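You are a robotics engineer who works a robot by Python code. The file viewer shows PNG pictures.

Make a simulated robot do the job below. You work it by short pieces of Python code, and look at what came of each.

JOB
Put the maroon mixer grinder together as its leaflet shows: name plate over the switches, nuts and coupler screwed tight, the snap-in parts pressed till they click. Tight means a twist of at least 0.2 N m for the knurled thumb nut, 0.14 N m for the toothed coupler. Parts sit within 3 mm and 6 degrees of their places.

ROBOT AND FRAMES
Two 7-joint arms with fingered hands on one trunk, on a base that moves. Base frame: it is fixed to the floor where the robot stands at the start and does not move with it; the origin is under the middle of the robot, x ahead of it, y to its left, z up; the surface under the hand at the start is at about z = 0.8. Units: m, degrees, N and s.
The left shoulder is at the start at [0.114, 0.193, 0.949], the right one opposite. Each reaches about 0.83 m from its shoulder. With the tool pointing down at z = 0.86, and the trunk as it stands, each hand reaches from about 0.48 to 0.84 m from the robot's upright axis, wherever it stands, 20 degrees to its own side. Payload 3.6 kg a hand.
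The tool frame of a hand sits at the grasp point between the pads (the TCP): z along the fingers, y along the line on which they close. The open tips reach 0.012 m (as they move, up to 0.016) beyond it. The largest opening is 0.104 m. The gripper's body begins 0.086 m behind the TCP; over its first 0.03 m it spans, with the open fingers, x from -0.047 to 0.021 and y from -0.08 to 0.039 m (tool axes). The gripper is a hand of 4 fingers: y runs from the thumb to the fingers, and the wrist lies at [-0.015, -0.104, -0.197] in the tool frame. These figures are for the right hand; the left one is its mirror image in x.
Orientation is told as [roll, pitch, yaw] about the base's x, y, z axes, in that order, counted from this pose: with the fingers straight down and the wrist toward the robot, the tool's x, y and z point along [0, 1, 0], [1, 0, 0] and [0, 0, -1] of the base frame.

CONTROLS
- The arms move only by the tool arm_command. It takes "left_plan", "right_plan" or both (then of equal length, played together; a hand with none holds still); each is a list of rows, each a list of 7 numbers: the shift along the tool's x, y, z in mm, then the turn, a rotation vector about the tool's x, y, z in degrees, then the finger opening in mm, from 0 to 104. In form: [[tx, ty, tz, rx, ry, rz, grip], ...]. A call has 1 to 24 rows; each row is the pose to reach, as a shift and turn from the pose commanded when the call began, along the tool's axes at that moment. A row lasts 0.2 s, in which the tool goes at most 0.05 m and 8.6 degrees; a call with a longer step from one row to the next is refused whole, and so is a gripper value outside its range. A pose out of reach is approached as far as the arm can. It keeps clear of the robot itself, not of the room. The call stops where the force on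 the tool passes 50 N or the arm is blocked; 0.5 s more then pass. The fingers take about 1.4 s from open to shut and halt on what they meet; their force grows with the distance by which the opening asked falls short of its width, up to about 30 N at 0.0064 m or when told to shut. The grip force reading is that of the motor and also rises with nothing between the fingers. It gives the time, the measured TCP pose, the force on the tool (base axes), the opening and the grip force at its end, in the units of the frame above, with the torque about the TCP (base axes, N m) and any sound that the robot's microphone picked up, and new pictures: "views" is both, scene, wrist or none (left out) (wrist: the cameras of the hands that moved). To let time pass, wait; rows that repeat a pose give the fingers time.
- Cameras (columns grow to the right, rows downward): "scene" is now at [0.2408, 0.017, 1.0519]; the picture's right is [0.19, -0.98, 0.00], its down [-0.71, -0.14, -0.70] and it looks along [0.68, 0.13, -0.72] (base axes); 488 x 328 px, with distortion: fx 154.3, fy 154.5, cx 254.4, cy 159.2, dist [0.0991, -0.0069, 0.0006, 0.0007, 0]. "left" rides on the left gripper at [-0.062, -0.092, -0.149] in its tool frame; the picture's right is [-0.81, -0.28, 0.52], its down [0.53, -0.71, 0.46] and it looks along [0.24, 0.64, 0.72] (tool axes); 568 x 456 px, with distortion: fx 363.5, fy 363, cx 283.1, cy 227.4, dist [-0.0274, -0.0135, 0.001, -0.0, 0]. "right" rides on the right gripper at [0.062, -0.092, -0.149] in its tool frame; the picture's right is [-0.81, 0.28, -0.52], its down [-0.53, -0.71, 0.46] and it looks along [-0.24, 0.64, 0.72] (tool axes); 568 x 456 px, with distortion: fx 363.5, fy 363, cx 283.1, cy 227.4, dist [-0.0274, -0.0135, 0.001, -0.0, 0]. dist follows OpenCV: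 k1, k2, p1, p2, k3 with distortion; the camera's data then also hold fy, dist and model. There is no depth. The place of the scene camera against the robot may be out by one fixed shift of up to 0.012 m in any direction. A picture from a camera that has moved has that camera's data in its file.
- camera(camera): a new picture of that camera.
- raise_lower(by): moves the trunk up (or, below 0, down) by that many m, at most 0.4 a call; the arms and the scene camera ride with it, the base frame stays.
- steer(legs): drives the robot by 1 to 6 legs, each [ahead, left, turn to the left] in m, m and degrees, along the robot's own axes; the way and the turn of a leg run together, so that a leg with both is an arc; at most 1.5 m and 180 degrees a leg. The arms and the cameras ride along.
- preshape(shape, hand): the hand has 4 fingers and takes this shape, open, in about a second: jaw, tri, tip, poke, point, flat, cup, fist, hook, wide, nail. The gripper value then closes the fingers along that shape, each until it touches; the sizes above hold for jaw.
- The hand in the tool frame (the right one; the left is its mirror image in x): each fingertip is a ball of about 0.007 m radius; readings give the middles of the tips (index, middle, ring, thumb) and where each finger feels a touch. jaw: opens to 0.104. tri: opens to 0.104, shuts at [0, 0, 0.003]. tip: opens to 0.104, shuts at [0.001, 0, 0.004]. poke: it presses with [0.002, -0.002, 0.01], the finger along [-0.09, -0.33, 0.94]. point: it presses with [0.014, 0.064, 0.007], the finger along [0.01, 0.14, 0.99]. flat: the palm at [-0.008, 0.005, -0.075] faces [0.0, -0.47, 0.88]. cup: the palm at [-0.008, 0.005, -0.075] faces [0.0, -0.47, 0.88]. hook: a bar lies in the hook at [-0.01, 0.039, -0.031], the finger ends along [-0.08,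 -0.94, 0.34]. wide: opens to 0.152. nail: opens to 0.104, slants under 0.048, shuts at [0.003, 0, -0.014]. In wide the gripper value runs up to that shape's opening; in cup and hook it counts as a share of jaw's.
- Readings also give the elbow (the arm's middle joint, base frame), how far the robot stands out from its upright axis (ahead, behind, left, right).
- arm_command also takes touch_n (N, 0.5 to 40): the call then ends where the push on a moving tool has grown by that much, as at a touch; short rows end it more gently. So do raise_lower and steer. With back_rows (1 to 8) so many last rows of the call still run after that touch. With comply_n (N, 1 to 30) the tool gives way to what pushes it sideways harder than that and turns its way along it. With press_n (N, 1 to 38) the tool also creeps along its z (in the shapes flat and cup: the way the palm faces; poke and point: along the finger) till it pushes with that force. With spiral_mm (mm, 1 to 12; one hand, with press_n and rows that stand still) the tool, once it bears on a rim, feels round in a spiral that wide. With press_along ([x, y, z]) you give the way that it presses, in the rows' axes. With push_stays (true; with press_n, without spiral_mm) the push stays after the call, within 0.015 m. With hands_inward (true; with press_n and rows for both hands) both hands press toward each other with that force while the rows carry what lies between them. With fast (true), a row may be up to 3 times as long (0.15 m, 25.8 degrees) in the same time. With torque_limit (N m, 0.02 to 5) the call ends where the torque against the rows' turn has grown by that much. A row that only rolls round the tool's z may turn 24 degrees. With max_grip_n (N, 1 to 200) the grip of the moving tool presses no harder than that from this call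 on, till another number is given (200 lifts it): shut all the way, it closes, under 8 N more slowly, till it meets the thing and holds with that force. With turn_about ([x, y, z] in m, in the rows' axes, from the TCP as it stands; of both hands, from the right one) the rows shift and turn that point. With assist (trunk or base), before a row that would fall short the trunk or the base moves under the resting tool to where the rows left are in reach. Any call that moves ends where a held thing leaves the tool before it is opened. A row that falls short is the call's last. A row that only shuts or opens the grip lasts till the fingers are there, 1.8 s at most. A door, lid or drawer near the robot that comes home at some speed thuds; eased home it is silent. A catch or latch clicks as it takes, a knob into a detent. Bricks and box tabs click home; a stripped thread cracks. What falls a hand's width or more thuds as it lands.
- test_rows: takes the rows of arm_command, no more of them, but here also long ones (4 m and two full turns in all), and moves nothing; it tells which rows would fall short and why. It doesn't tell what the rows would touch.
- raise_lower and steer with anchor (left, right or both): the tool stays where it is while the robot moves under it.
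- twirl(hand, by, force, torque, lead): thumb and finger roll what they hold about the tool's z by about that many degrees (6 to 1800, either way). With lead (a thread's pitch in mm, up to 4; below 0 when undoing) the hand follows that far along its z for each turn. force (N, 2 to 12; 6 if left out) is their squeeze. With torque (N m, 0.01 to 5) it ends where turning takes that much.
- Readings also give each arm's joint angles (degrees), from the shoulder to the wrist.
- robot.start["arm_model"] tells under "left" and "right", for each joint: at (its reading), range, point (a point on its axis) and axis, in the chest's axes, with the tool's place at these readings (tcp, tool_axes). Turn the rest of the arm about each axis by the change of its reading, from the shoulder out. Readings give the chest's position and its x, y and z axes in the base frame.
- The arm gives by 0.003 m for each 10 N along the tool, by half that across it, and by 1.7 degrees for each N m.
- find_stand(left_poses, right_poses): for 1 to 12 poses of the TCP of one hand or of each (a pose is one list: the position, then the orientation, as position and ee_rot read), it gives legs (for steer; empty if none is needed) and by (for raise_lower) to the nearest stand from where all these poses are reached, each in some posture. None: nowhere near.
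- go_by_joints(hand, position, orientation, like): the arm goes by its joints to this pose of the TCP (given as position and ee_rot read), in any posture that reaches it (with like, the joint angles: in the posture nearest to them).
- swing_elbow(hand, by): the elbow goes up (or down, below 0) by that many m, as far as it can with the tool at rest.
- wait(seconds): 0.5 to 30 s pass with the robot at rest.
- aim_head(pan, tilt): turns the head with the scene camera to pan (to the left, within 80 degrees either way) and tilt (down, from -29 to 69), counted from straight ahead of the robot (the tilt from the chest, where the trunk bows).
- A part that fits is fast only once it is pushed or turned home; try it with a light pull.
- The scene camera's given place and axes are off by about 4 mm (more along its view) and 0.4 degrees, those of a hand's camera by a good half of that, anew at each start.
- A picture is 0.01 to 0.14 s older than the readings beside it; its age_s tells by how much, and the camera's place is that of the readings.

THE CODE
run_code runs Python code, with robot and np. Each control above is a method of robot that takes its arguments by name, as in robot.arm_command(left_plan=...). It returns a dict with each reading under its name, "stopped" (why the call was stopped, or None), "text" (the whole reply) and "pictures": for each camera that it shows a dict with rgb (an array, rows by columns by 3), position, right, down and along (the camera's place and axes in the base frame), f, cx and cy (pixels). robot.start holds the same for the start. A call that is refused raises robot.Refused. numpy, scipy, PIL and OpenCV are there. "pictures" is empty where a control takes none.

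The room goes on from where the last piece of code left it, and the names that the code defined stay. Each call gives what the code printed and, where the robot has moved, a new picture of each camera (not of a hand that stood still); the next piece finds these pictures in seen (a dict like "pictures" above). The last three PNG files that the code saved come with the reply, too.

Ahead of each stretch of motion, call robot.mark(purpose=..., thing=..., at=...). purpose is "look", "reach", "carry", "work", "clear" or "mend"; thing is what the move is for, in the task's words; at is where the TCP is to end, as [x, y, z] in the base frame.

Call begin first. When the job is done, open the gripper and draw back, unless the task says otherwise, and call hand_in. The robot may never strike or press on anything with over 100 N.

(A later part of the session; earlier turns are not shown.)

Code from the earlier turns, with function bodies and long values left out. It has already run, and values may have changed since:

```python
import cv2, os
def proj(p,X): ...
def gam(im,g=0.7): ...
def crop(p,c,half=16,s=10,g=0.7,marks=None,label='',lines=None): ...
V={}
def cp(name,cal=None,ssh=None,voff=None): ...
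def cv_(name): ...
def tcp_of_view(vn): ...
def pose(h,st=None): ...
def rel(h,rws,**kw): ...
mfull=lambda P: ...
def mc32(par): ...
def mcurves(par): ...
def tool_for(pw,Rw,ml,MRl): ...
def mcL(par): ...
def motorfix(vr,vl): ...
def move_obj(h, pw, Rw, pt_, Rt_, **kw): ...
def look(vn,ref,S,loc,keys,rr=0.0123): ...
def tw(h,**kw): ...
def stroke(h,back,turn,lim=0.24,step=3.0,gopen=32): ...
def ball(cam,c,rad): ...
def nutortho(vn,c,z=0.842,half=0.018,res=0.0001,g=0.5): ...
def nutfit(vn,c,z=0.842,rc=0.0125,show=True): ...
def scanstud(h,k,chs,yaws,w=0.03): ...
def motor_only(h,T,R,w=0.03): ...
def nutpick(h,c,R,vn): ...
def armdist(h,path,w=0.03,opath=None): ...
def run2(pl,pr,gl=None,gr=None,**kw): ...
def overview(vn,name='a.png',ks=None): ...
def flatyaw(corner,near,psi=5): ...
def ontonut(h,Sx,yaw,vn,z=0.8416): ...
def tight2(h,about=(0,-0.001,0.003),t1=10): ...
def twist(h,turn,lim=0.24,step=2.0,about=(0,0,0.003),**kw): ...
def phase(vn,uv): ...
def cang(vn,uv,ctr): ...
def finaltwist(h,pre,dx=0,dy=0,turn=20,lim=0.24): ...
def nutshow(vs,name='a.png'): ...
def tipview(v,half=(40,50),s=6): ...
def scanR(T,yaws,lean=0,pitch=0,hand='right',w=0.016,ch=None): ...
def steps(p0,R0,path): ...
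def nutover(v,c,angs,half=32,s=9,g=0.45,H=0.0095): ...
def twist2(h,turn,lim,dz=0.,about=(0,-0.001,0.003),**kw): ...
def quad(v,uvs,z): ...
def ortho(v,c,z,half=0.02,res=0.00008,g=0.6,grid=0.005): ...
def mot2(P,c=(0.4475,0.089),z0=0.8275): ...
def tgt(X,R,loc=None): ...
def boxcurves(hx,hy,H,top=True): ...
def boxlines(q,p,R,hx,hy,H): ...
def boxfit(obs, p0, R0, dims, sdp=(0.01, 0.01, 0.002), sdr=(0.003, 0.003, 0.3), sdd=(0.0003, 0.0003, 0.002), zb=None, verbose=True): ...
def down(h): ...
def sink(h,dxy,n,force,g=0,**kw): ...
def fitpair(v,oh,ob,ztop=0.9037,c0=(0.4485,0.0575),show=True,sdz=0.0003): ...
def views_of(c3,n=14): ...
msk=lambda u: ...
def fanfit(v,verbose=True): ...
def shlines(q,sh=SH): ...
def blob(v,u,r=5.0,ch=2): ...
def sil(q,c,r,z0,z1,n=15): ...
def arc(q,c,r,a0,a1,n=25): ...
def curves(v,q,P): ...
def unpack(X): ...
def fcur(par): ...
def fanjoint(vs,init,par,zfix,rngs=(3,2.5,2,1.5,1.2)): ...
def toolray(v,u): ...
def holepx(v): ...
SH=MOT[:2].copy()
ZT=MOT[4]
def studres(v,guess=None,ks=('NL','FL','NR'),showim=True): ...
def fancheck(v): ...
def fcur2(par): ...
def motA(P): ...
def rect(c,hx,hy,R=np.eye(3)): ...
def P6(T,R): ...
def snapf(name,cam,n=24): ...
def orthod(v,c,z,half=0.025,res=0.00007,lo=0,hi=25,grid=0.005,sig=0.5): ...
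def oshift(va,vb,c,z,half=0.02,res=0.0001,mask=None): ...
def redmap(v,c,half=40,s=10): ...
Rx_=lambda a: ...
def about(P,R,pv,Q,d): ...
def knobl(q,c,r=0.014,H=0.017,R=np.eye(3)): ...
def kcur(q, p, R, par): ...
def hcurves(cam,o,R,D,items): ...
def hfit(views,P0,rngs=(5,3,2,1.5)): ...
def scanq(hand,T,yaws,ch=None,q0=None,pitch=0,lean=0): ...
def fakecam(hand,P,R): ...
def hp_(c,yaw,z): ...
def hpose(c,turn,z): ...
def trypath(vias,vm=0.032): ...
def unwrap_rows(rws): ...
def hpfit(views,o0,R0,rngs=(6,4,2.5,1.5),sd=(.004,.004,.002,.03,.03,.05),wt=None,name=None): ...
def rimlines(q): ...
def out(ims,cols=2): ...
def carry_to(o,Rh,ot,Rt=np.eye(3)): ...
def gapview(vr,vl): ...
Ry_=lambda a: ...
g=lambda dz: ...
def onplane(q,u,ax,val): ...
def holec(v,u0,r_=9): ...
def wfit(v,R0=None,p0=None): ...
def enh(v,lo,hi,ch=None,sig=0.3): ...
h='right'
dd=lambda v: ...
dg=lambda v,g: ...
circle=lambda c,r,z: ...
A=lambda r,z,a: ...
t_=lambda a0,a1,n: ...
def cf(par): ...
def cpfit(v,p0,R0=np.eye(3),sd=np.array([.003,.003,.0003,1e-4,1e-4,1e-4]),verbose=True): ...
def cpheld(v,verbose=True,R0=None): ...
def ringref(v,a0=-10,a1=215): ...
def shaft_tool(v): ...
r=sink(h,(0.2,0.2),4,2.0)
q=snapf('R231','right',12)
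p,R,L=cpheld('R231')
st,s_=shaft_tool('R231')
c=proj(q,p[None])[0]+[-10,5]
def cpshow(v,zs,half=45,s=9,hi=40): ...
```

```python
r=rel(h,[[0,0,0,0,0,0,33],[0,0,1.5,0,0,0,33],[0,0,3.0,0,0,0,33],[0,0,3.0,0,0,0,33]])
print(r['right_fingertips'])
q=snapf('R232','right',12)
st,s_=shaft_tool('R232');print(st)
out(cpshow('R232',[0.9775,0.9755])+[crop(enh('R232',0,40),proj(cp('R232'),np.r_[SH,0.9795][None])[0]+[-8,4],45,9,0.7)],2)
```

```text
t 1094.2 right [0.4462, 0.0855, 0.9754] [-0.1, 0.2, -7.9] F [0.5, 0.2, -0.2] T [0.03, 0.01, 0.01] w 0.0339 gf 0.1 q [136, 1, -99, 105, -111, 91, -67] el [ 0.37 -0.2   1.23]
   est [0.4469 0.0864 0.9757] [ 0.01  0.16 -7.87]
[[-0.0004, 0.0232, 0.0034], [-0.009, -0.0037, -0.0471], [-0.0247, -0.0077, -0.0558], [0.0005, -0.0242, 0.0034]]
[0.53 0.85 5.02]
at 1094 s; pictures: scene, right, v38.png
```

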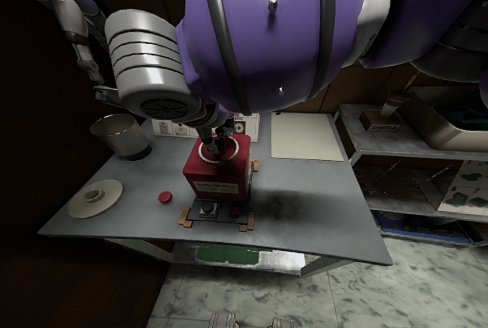

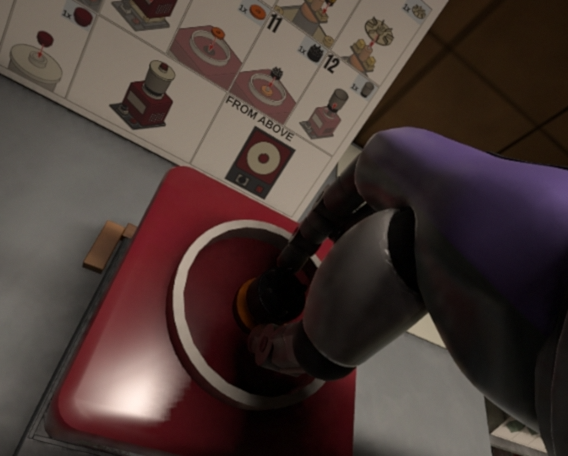

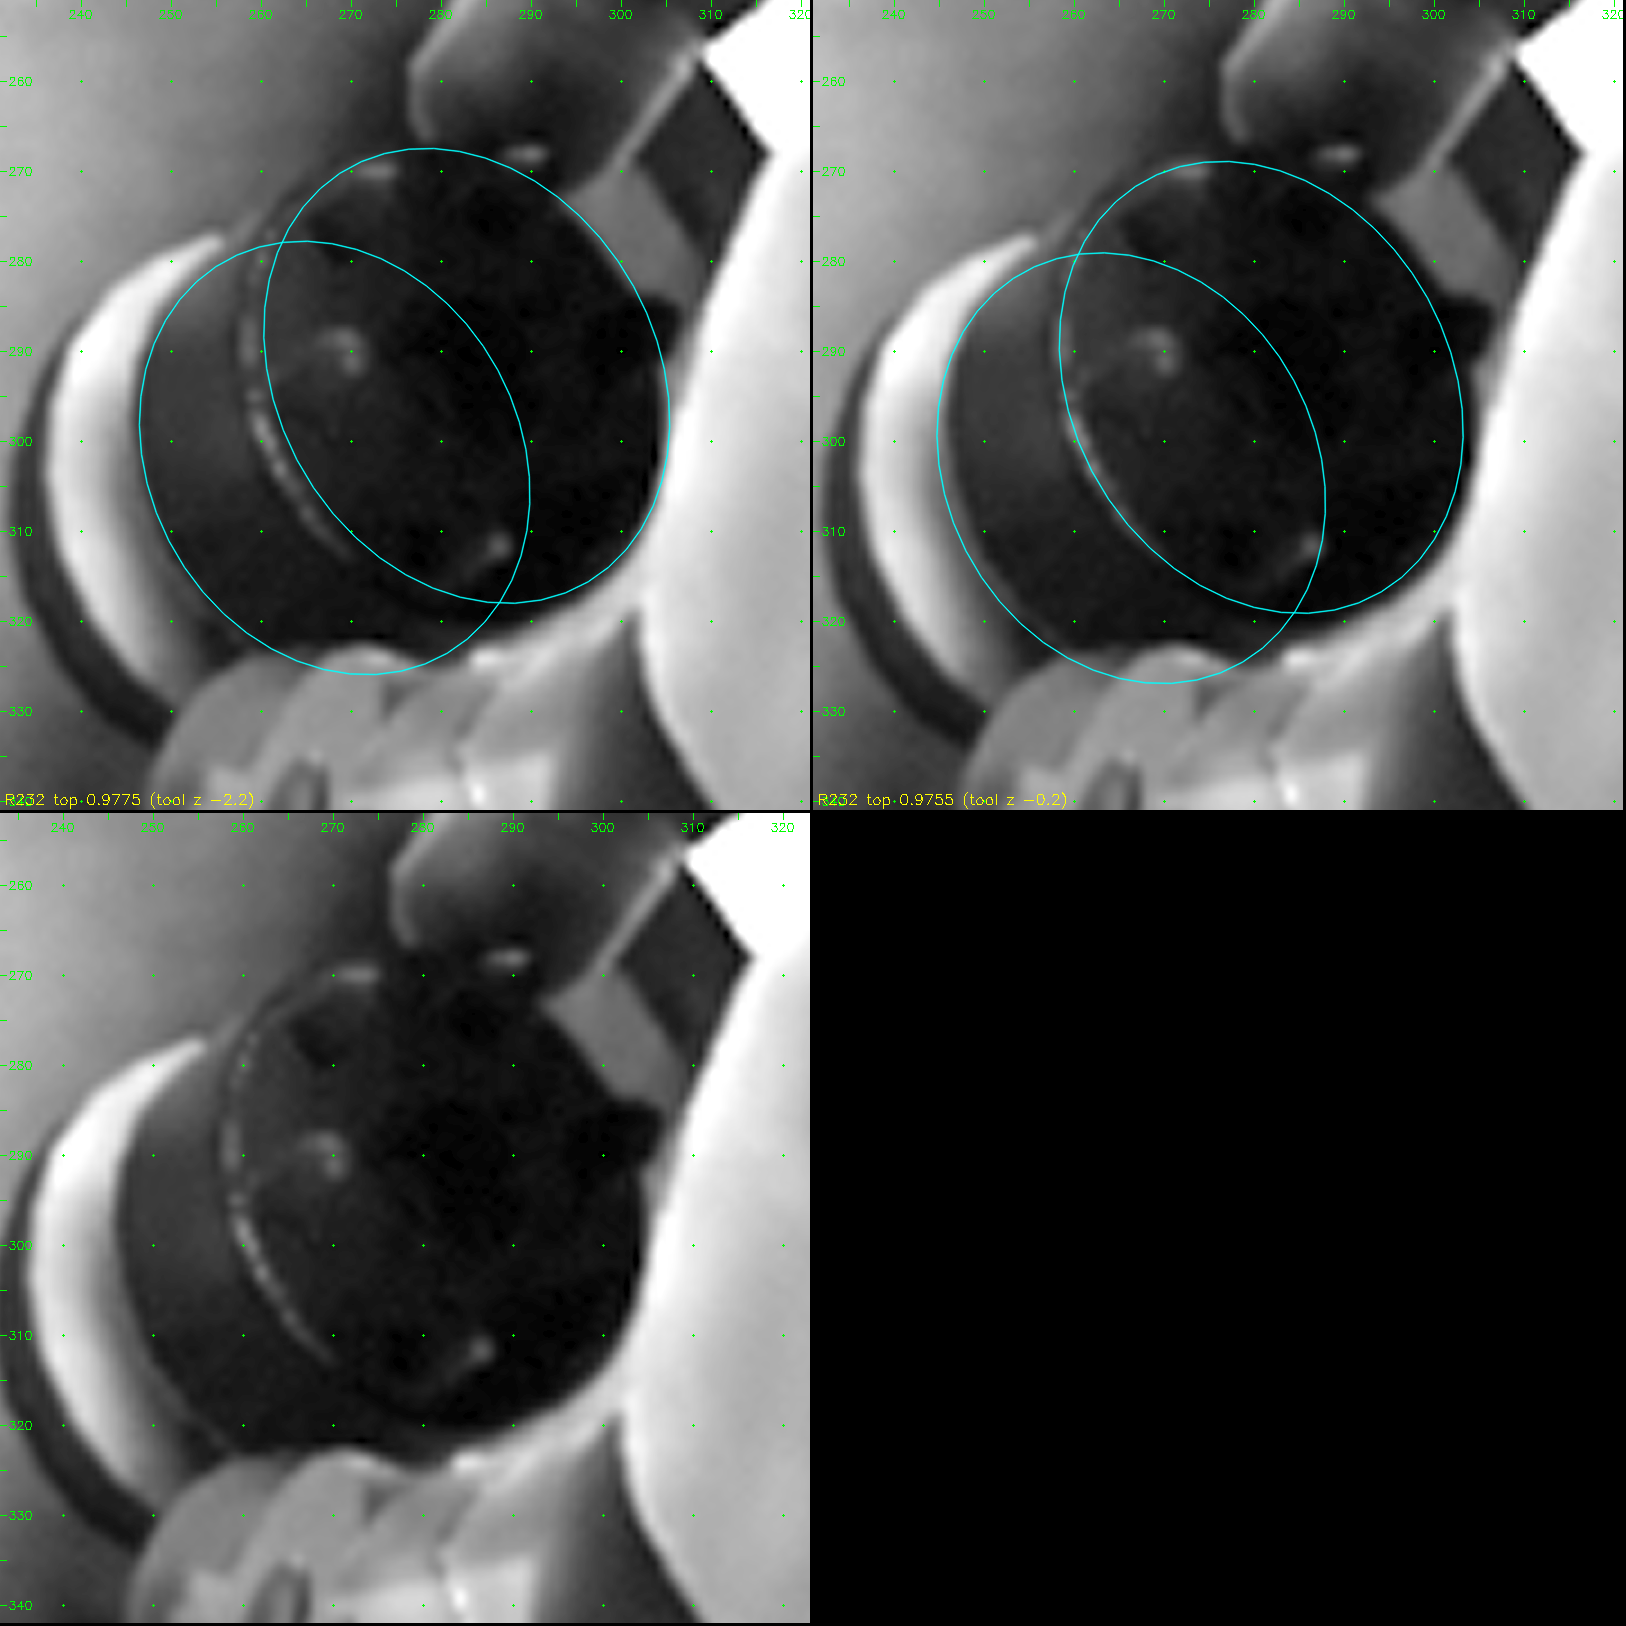

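```python
r=tw(h,by=720,force=5,lead=1.25)
print(r['text'][:600])
q=snapf('R233','right',12)
st,s_=shaft_tool('R233');print(st)
out(cpshow('R233',[0.976,0.974])+[crop(enh('R233',0,40),proj(cp('R233'),np.r_[SH,0.976][None])[0]+[-8,4],45,9,0.7)],2)
```

```text
t 1134.2 right [0.4467, 0.0853, 0.9721] [-0.1, 0.2, -7.9] F [0.1, 0.6, -0.1] T [-0.05, -0.01, 0.01] w 0.0261 gf 0.1 q [136, 1, -99, 105, -111, 91, -67] el [ 0.37 -0.2   1.22]
  >> fingers rolled: 721.0
  >> strokes: 19
[[0.007, 0.0209, 0.0046], [-0.0082, -0.0032, -0.0488], [-0.0256, -0.0057, -0.058], [-0.0067, -0.0213, 0.0027]]
time_s: 1134.2
left_position: [0.5293, 0.3011, 1.0981]
left_ee_rot: [-0.1, 0.0, 10.2]
left_wrist_force: [-0.1, -0.3, -0.3]
left_mean force: [-0.09, 0.11, 0.19]
left_ft_torque: [-0.01, 0.01, 0.01]
left_width: 0.1125
left_grip_force: 0.1
left_shape: wide
left_fingertips: [[-0.0059, 0.0621, 0.0011], [0.0116, 0.0631, 0.0031], [0.0281, 0.0627, -0.002], [0.0004, -0.0636, -0.0017]]
left_joint angles: [149.9, 69.2, -98.1, 105.5, 79.0, -80.4, 46.4]
left_elbow: [0.1882, 0.4428, 1.2084]
right_position: [0.4467, 0.0853, 0.9721]
right_ee_rot: [-0.1, 0.2, -7.9]
right_wrist_force: [0.1, 0.6, -0.1]
right_mean
[ 0.4  -0.44  1.75]
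at 1134 s; pictures: scene, right, v39.png
```

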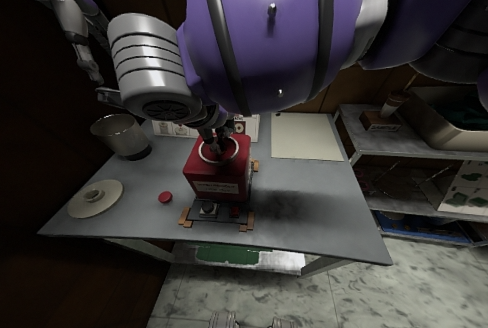

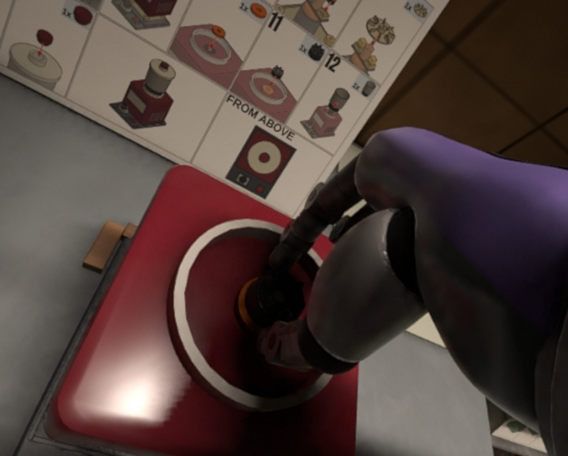

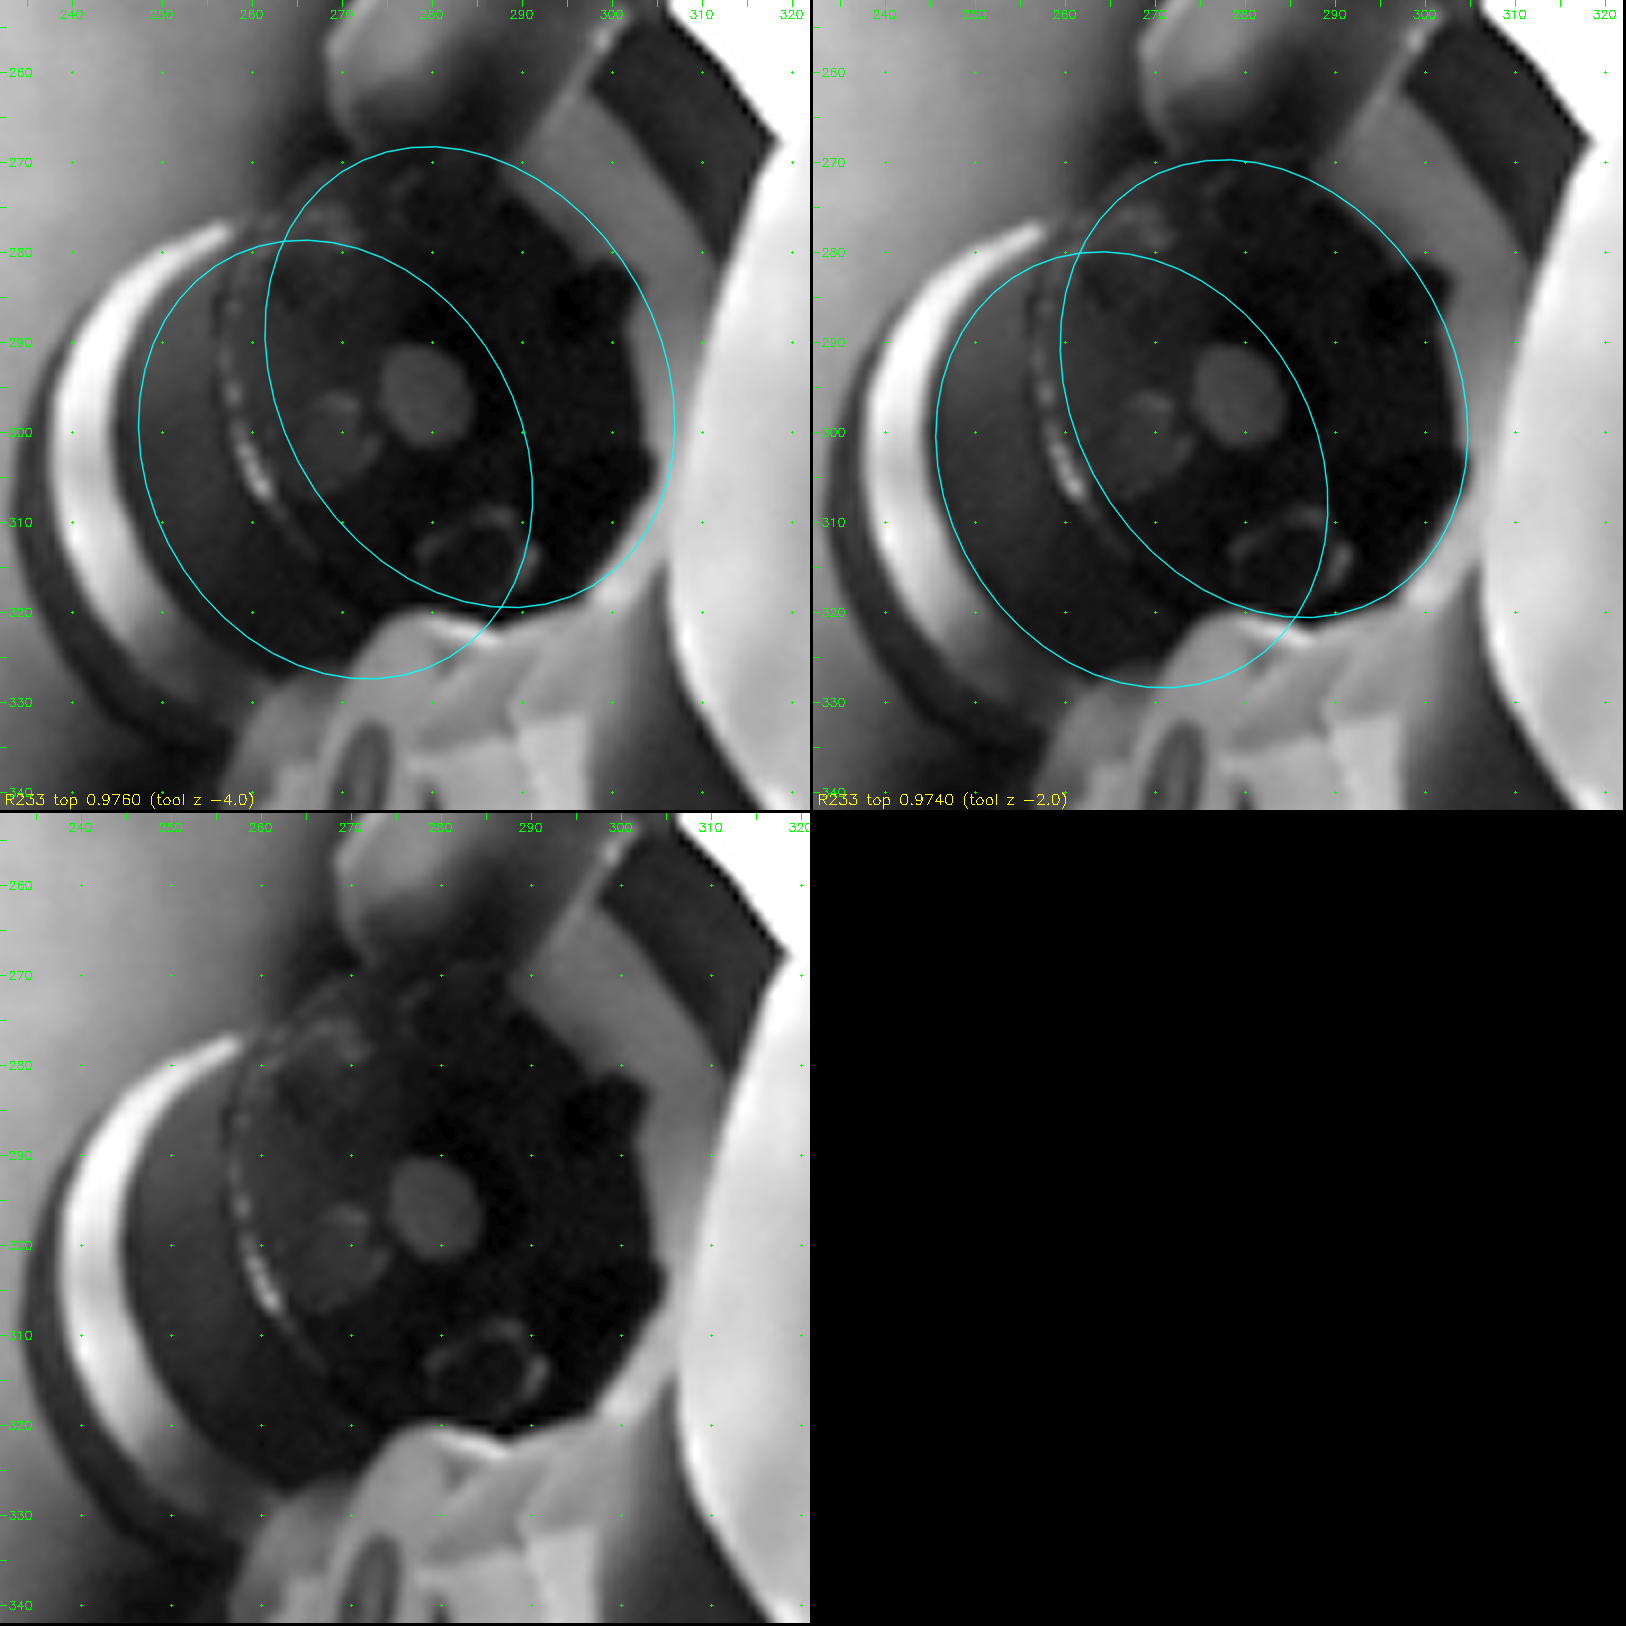

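```python
r=rel(h,[[0,-0.3,1.0,0,0,0,31],[0,-0.3,1.8,0,0,0,31]])
r=tw(h,by=400,force=6)
print([l for l in r['text'].split('\n') if not l.startswith(('left','right'))][:8])
q=snapf('R234','right',12)
st,s_=shaft_tool('R234');print(st)
out(cpshow('R234',[0.972,0.970])+[crop(enh('R234',0,40),proj(cp('R234'),np.r_[SH,0.972][None])[0]+[-8,4],45,9,0.7)],2)
```

```text
t 1134.9 right [0.4453, 0.0853, 0.9698] [-0.1, 0.2, -7.9] F [-0.4, 0.5, 0.8] T [0.0, -0.03, 0.02] w 0.0286 gf 0.1 q [136, 1, -99, 105, -111, 91, -67] el [ 0.37 -0.2   1.22]
   est [0.4463 0.0857 0.9701] [-0.04  0.17 -7.88]
STOP: it turns too hard, or the strokes slip, at about 0.19 N m
t 1159.3 right [0.4451, 0.0854, 0.9694] [0.2, 0.1, -8.0] F [0.4, -0.1, -0.8] T [-0.03, 0.0, -0.01] w 0.0302 gf 0.0 q [136, 1, -99, 105, -111, 91, -67] el [ 0.37 -0.2   1.22]
  >> fingers rolled: 390.0
  >> strokes: 11
  >> stopped: it turns too hard, or the strokes slip, at about 0.19 N m
[[0.0057, 0.0208, 0.0036], [-0.0093, -0.0029, -0.0508], [-0.0253, -0.0056, -0.0589], [-0.0062, -0.022, 0.0028]]
['time_s: 1159.3', 'trunk travel left (down, up): [-0.376, 0.16]', 'robot x, y, heading: [-0.0095, -0.0292, 0.1]', 'stands out: [0.613, 0.266, 0.541, 0.26]', 'chest position: [0.0507, -0.0305, 1.1524]', 'chest axes: [[0.8657, 0.0002, -0.5005], [-0.0002, 1.0, 0.0], [0.5005, 0.0001, 0.8657]]', 'head pan, tilt: [5.1, 50.0]', 'fingers rolled: 390.0']
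[ 0.63  0.71 -0.6 ]
at 1159 s; pictures: scene, right, v40.png
```

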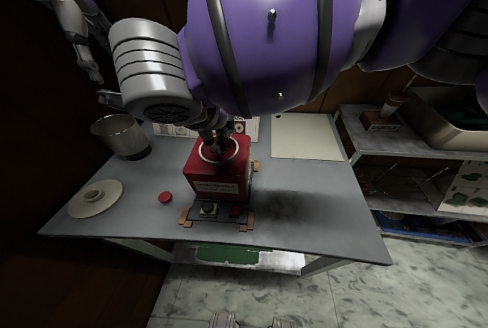

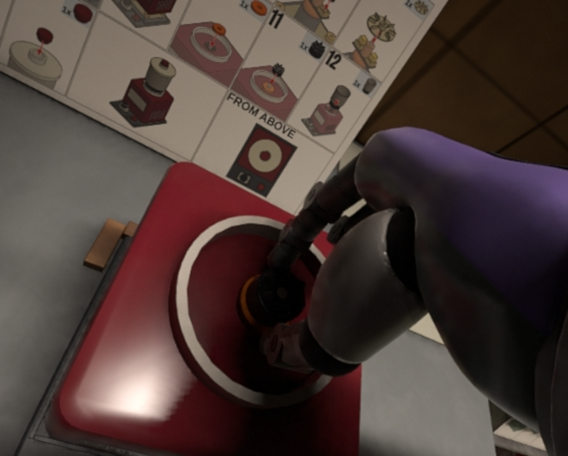

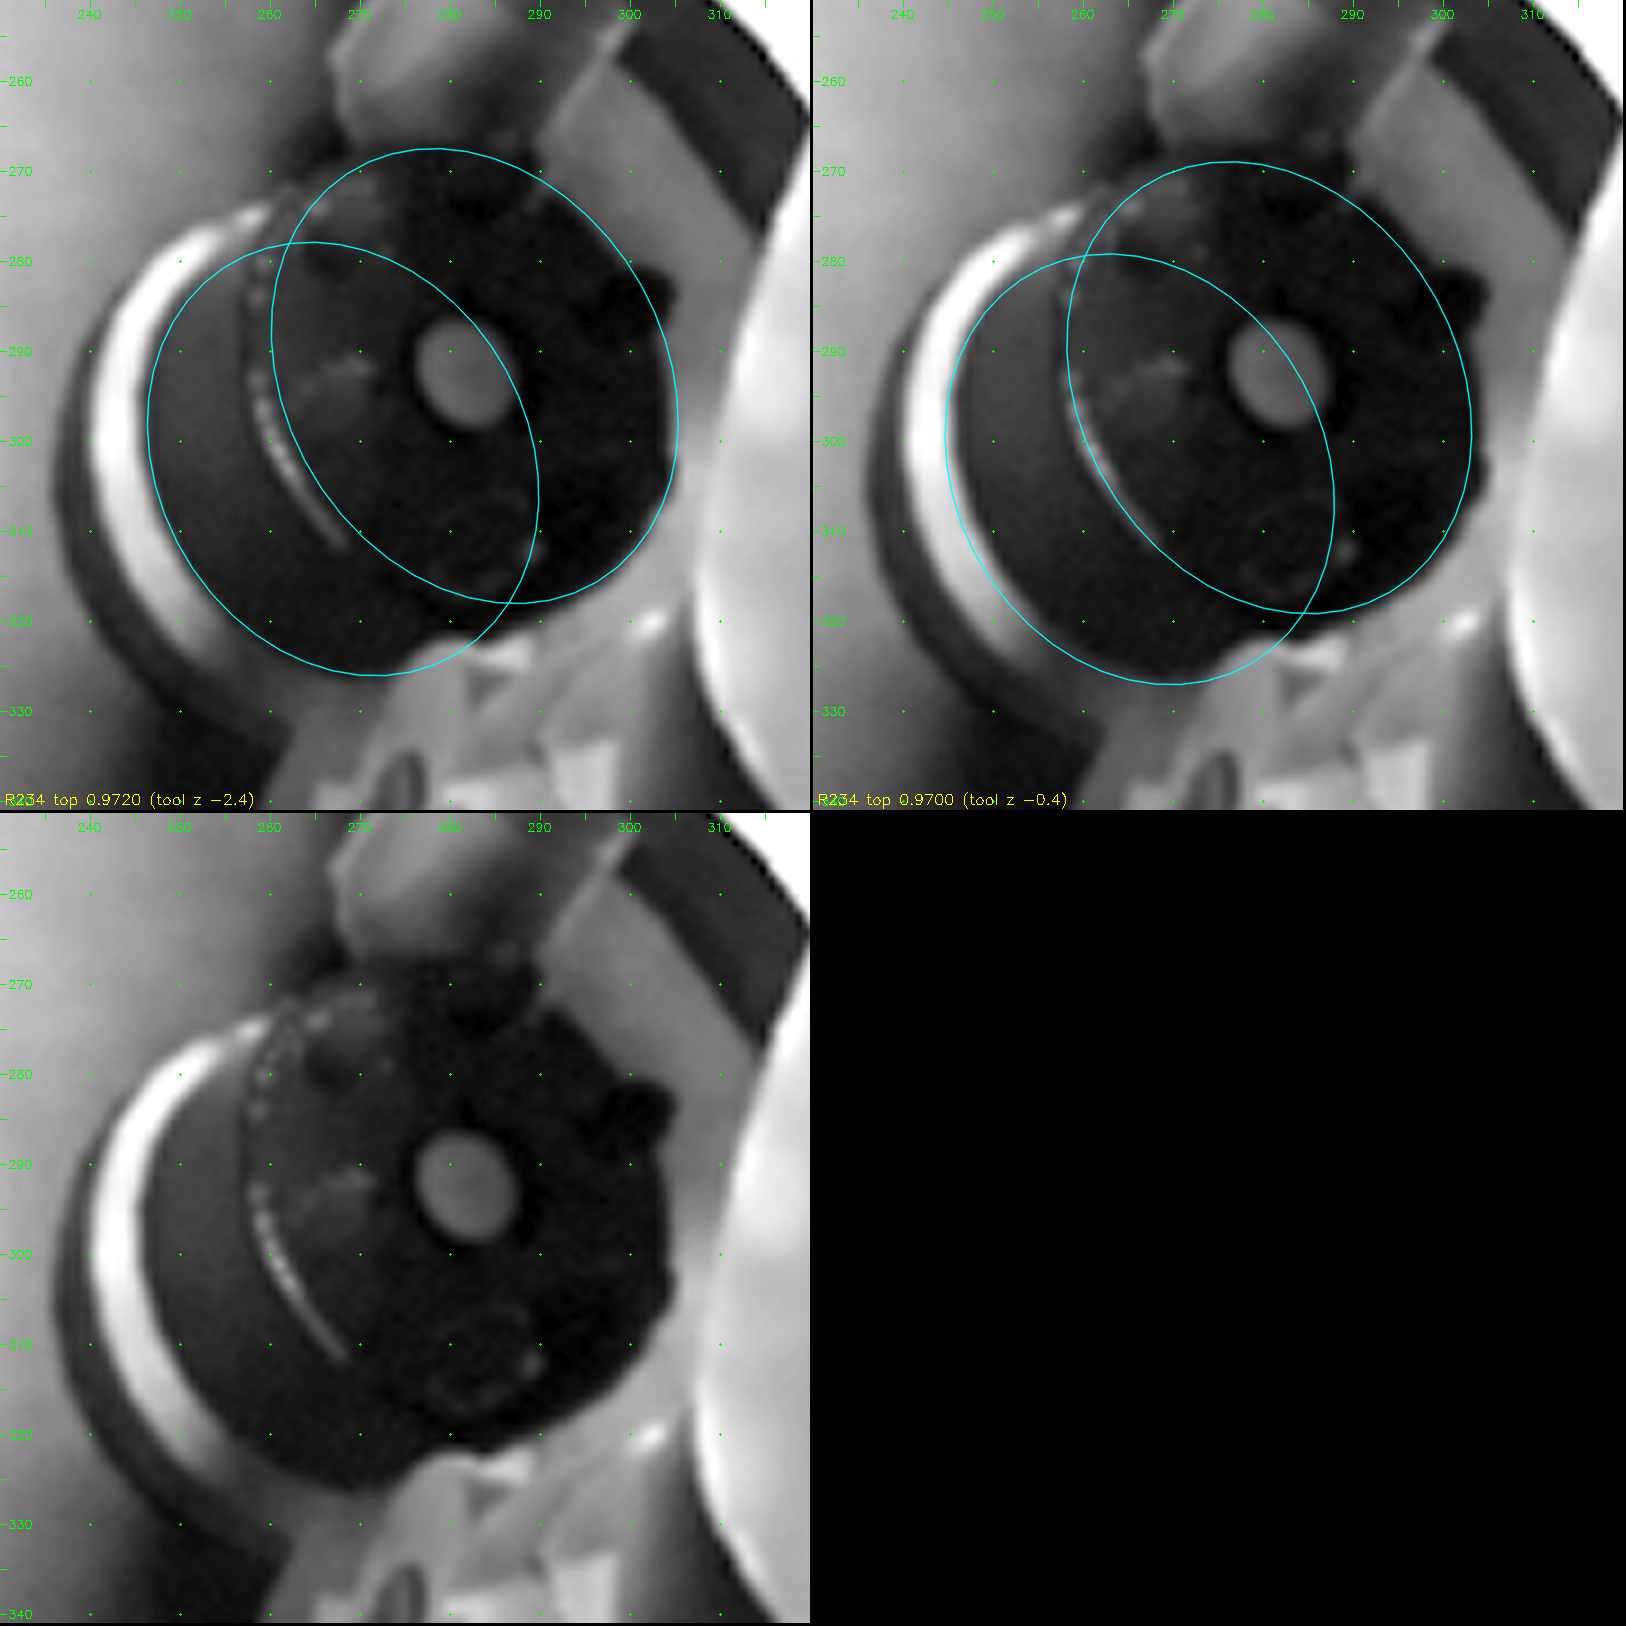

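```python
r=robot.wait(seconds=0.5);T0=np.array(r['right_ft_torque']);print(T0,r['right_mean force'])
r=rel(h,[[0,0.2,0,0,0,0,29],[0,0.2,0,0,0,0,0]],max_grip_n=16)
print(r['right_fingertips'],'Ftool',(pose(h)[1].T@np.array(r[h+'_wrist_force'])).round(1))
q=snapf('R235','right',12)
out([crop(enh('R235',0,40),proj(cp('R235'),np.r_[SH,0.972][None])[0]+[-8,4],45,9,0.7)],1)
```

```text
[-0.02  0.02  0.03] [0.17, 0.06, -0.05]
t 1161.4 right [0.4454, 0.0853, 0.9685] [0.2, 0.0, -8.0] F [0.2, 0.7, 0.3] T [0.03, -0.06, 0.03] w 0.0234 gf 16.4 q [136, 1, -99, 105, -111, 91, -67] el [ 0.37 -0.2   1.22]
  >> right_touch: [[0.0004, 0.0136, 0.0041], -, -, [0.0003, -0.0123, 0.002]]
   est [0.4459 0.0856 0.9693] [ 0.18  0.04 -8.02]
[[0.0006, 0.0182, 0.0039], [-0.0091, -0.0034, -0.0536], [-0.0242, -0.0063, -0.0608], [0.0003, -0.0173, 0.0017]] Ftool [ 0.7  0.1 -0.3]
at 1161 s; pictures: scene, right, v41.png
```

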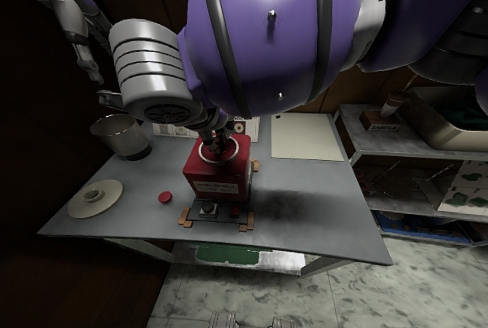

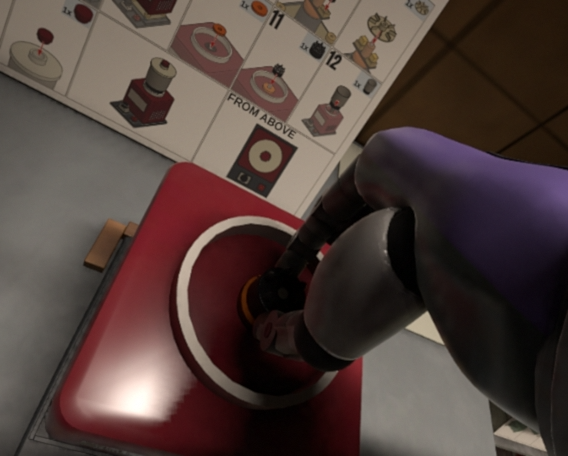

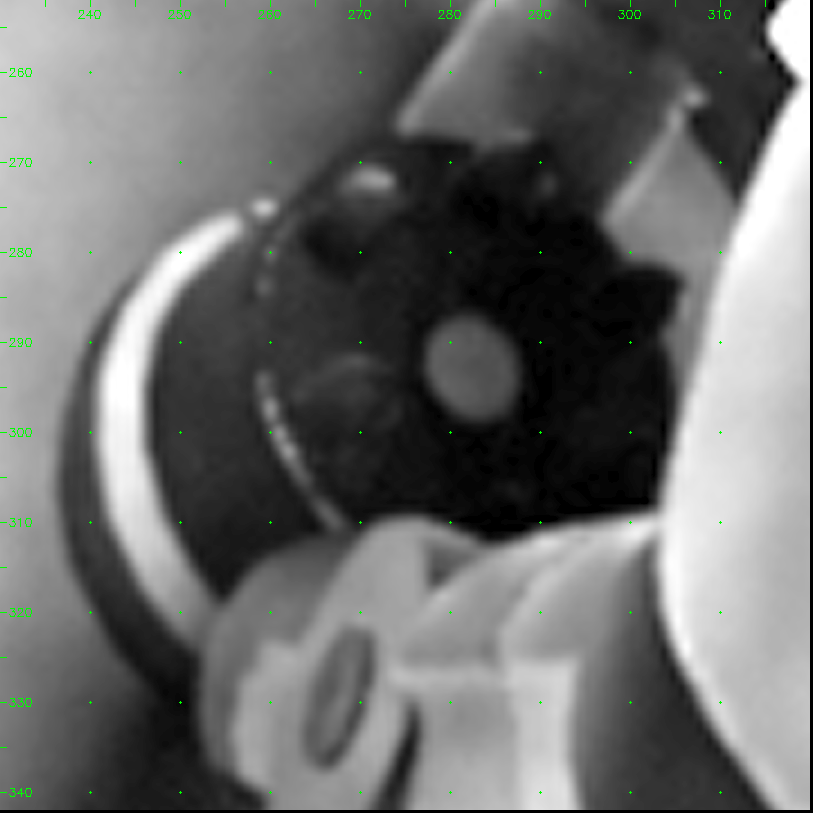

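```python
def tz(n=3):
    a=[]
    for i in range(n):
        r=robot.wait(seconds=0.5);a.append(r['right_ft_torque'][2])
    print('Tz',a,round(float(np.mean(a)),3),'F',r['right_mean force'],r['right_fingertips'][0],r['right_fingertips'][3],r['right_grip_force']);return np.mean(a)
r=twist2(h,8,0.25,about=(0.0004,0.0005,0.003),max_grip_n=28)
tz()
q=snapf('R236','right',12)
out([crop(enh(v,0,40),proj(cp(v),np.r_[SH,0.972][None])[0]+[-8,4],45,9,0.7) for v in ('R235','R236')],2)
```

```text
t 1162.1 right [0.4455, 0.0858, 0.9686] [0.4, -0.1, -15.8] F [1.9, 3.6, -0.9] T [-0.03, -0.02, 0.15] w 0.0207 gf 28.1 q [134, -2, -98, 102, -111, 97, -61] el [ 0.37 -0.18  1.22]
  >> right_touch: [[0.0012, 0.0146, 0.0032], -, -, [-0.0021, -0.012, 0.0025]]
   est [0.4461 0.0859 0.9692] [  0.22  -0.01 -15.96]
[0.0017, 0.0179, 0.0041] [-0.0028, -0.0158, 0.0018] Ftool [4.  0.8 0.9]
Tz [0.15, 0.16, 0.2] 0.17 F [1.19, 2.28, 0.1] [0.0017, 0.0179, 0.0041] [-0.0018, -0.017, 0.0015] 27.9
at 1164 s; pictures: scene, right, v42.png
```

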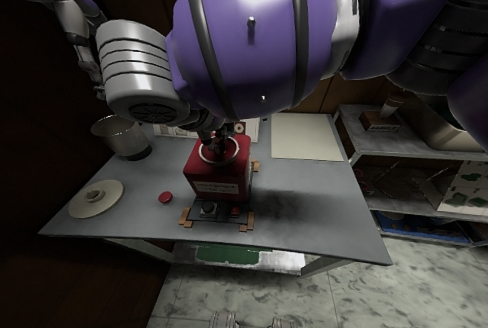

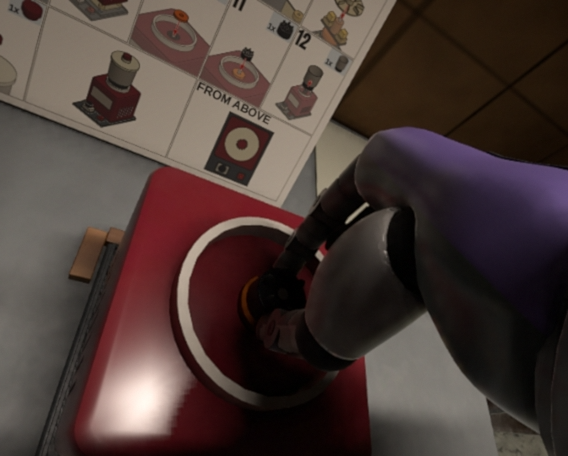

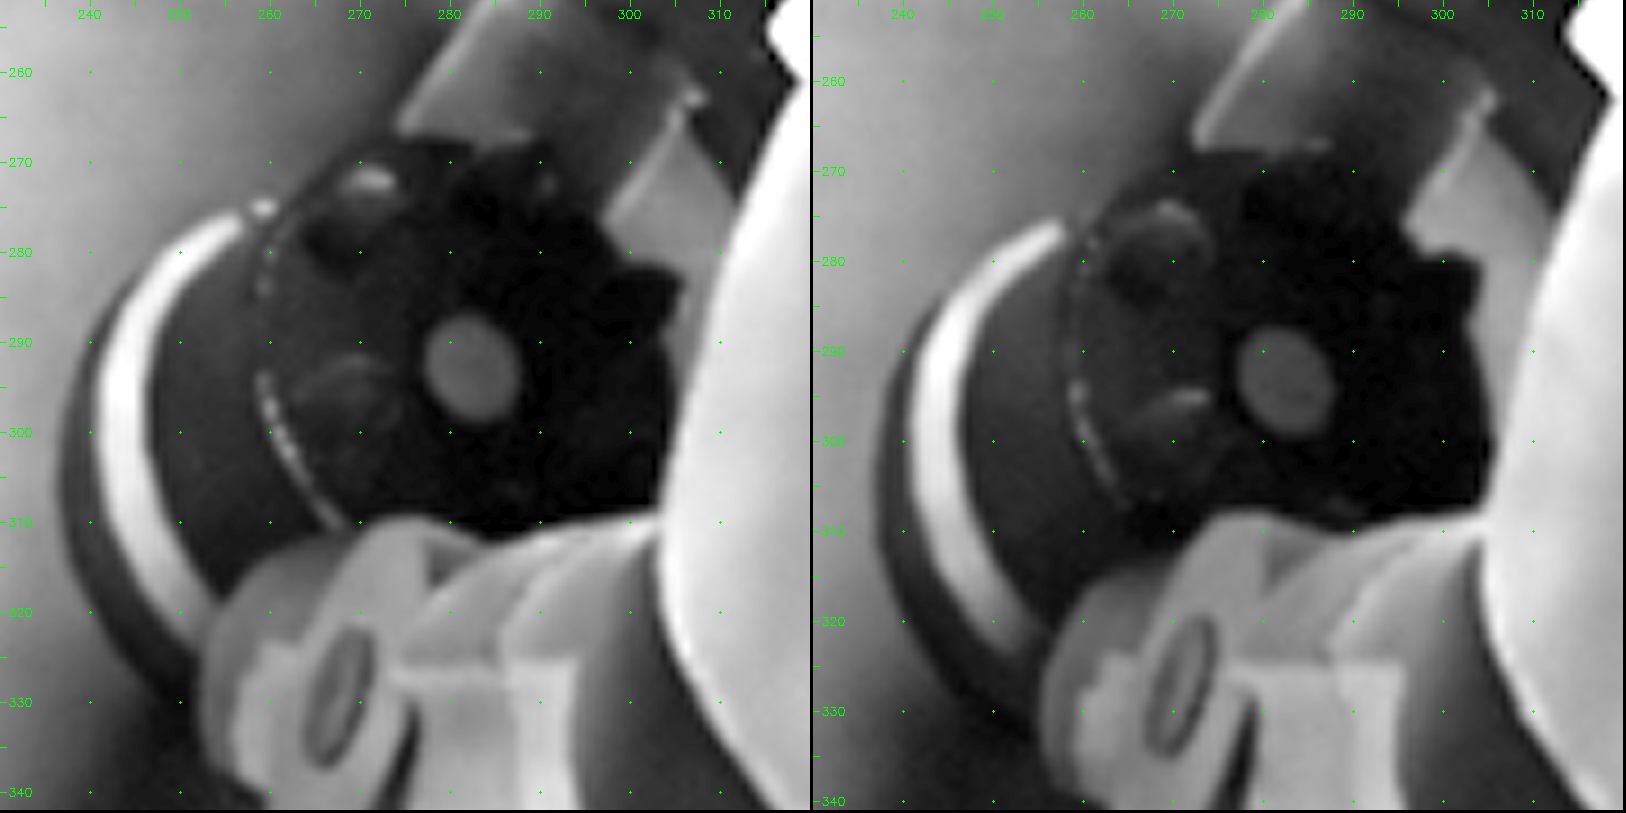

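```python
Rm=pose(h)[1];ax=Rm.T@np.array([0,0,-1.])
r=rel(h,[np.r_[0.3,0,0,ax*3.0,0]],torque_limit=0.15,turn_about=[0.0004,0.0005,0.003],max_grip_n=30)
tz(4)
q=snapf('R237','right',12)
out([crop(enh(v,0,40),proj(cp(v),np.r_[SH,0.972][None])[0]+[-8,4],45,9,0.7) for v in ('R236','R237')],2)
```

```text
t 1164.2 right [0.4453, 0.0857, 0.9682] [0.5, -0.2, -18.5] F [0.3, 1.2, 4.1] T [0.02, -0.06, 0.24] w 0.0203 gf 29.8 q [132, -2, -97, 101, -111, 100, -60] el [ 0.37 -0.18  1.21]
  >> right_touch: [[0.0009, 0.0152, 0.0041], -, -, [-0.0011, -0.0119, 0.002]]
   est [0.446  0.0862 0.9692] [  0.28  -0.05 -18.82]
Tz [0.24, 0.29, 0.26, 0.28] 0.268 F [0.53, -0.92, 0.46] [-0.0002, 0.0175, 0.0042] [0.0002, -0.0165, 0.0029] 31.0
at 1166 s; pictures: scene, v43.png
```

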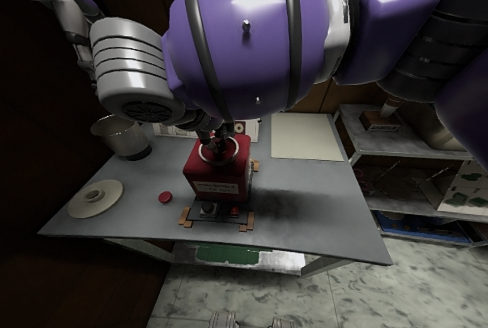

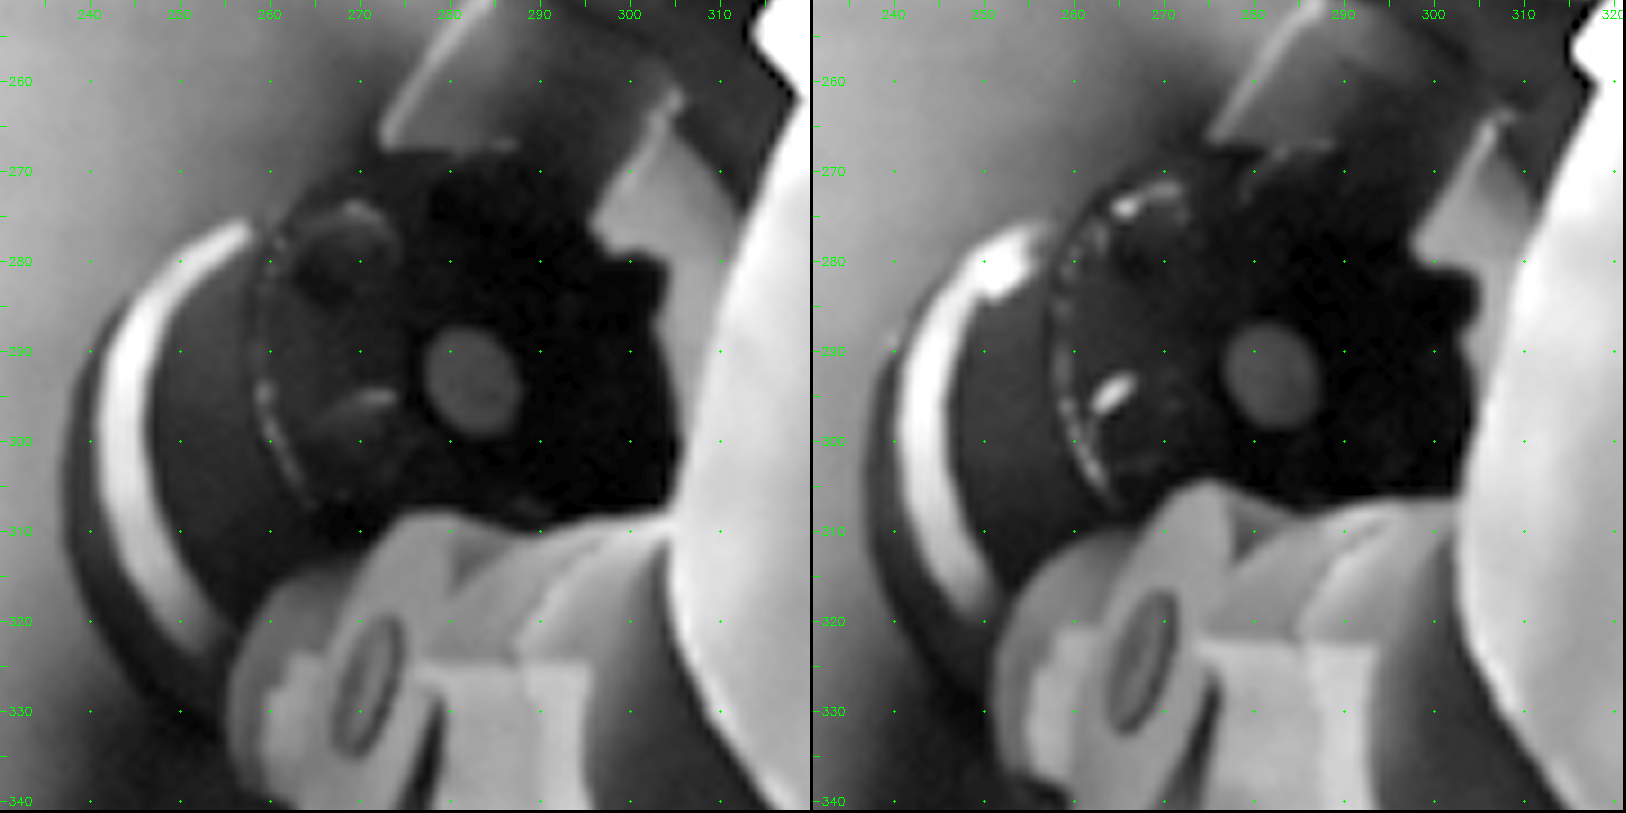

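```python
robot.mark(purpose='clear',thing='toothed coupler',at=[0.446,0.086,1.02])
r=rel(h,[[0,0,0,0,0,0,36],[0,0,-3,0,0,0,38],[0,0,-12,0,0,0,40],[0,0,-30,0,0,0,40],[0,0,-45,0,0,0,40]],max_grip_n=200)
print([l for l in r['text'].split('\n') if not l.startswith(('left','right'))])
q=snapf('R238','right',8);snapf('S29','scene',8);snapf('L58','left',8)
out([crop(cv_('R238'),proj(q,np.r_[SH,0.965][None])[0],60,7,0.5),cv2.resize(gam(V['L58']['rgb'],0.6),None,fx=1.8,fy=1.8)],2)
```

```text
t 1168.5 right [0.4466, 0.0849, 1.0147] [0.4, -0.1, -18.9] F [-0.2, -0.1, 0.4] T [-0.03, -0.02, 0.01] w 0.0404 gf 0.0 q [137, -2, -92, 100, -107, 102, -63] el [ 0.37 -0.19  1.23]
   est [0.446  0.0859 1.0144] [  0.31  -0.06 -18.77]
['time_s: 1168.5', 'trunk travel left (down, up): [-0.376, 0.16]', 'robot x, y, heading: [-0.0095, -0.0291, 0.1]', 'stands out: [0.613, 0.266, 0.541, 0.26]', 'chest position: [0.0508, -0.0309, 1.1533]', 'chest axes: [[0.8661, 0.0002, -0.4999], [-0.0003, 1.0, 0.0], [0.4999, 0.0001, 0.8661]]', 'head pan, tilt: [5.1, 50.0]']
at 1168 s; pictures: scene, right
```

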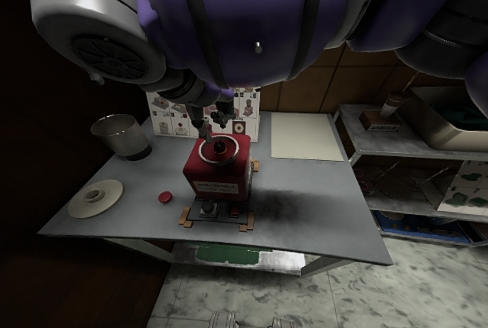

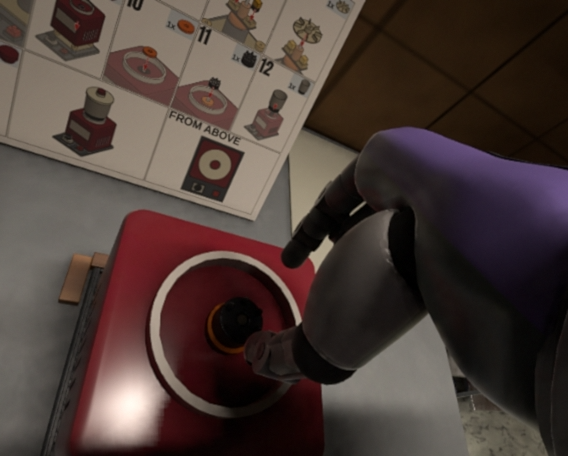

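```python
cv2.imwrite('/tmp/x.png',np.zeros((4,4)))
out([cv2.resize(gam(V['L58']['rgb'],0.55),None,fx=2.2,fy=2.2,interpolation=cv2.INTER_CUBIC)],1)
out([crop(cv_('S29'),(120,170),(90,70),8,0.5)],1)
out([crop(cv_('R238'),(200,85),(150,85),5,0.7)],1)
```

```text
at 1168 s; pictures: v45.png, v46.png, v47.png
```

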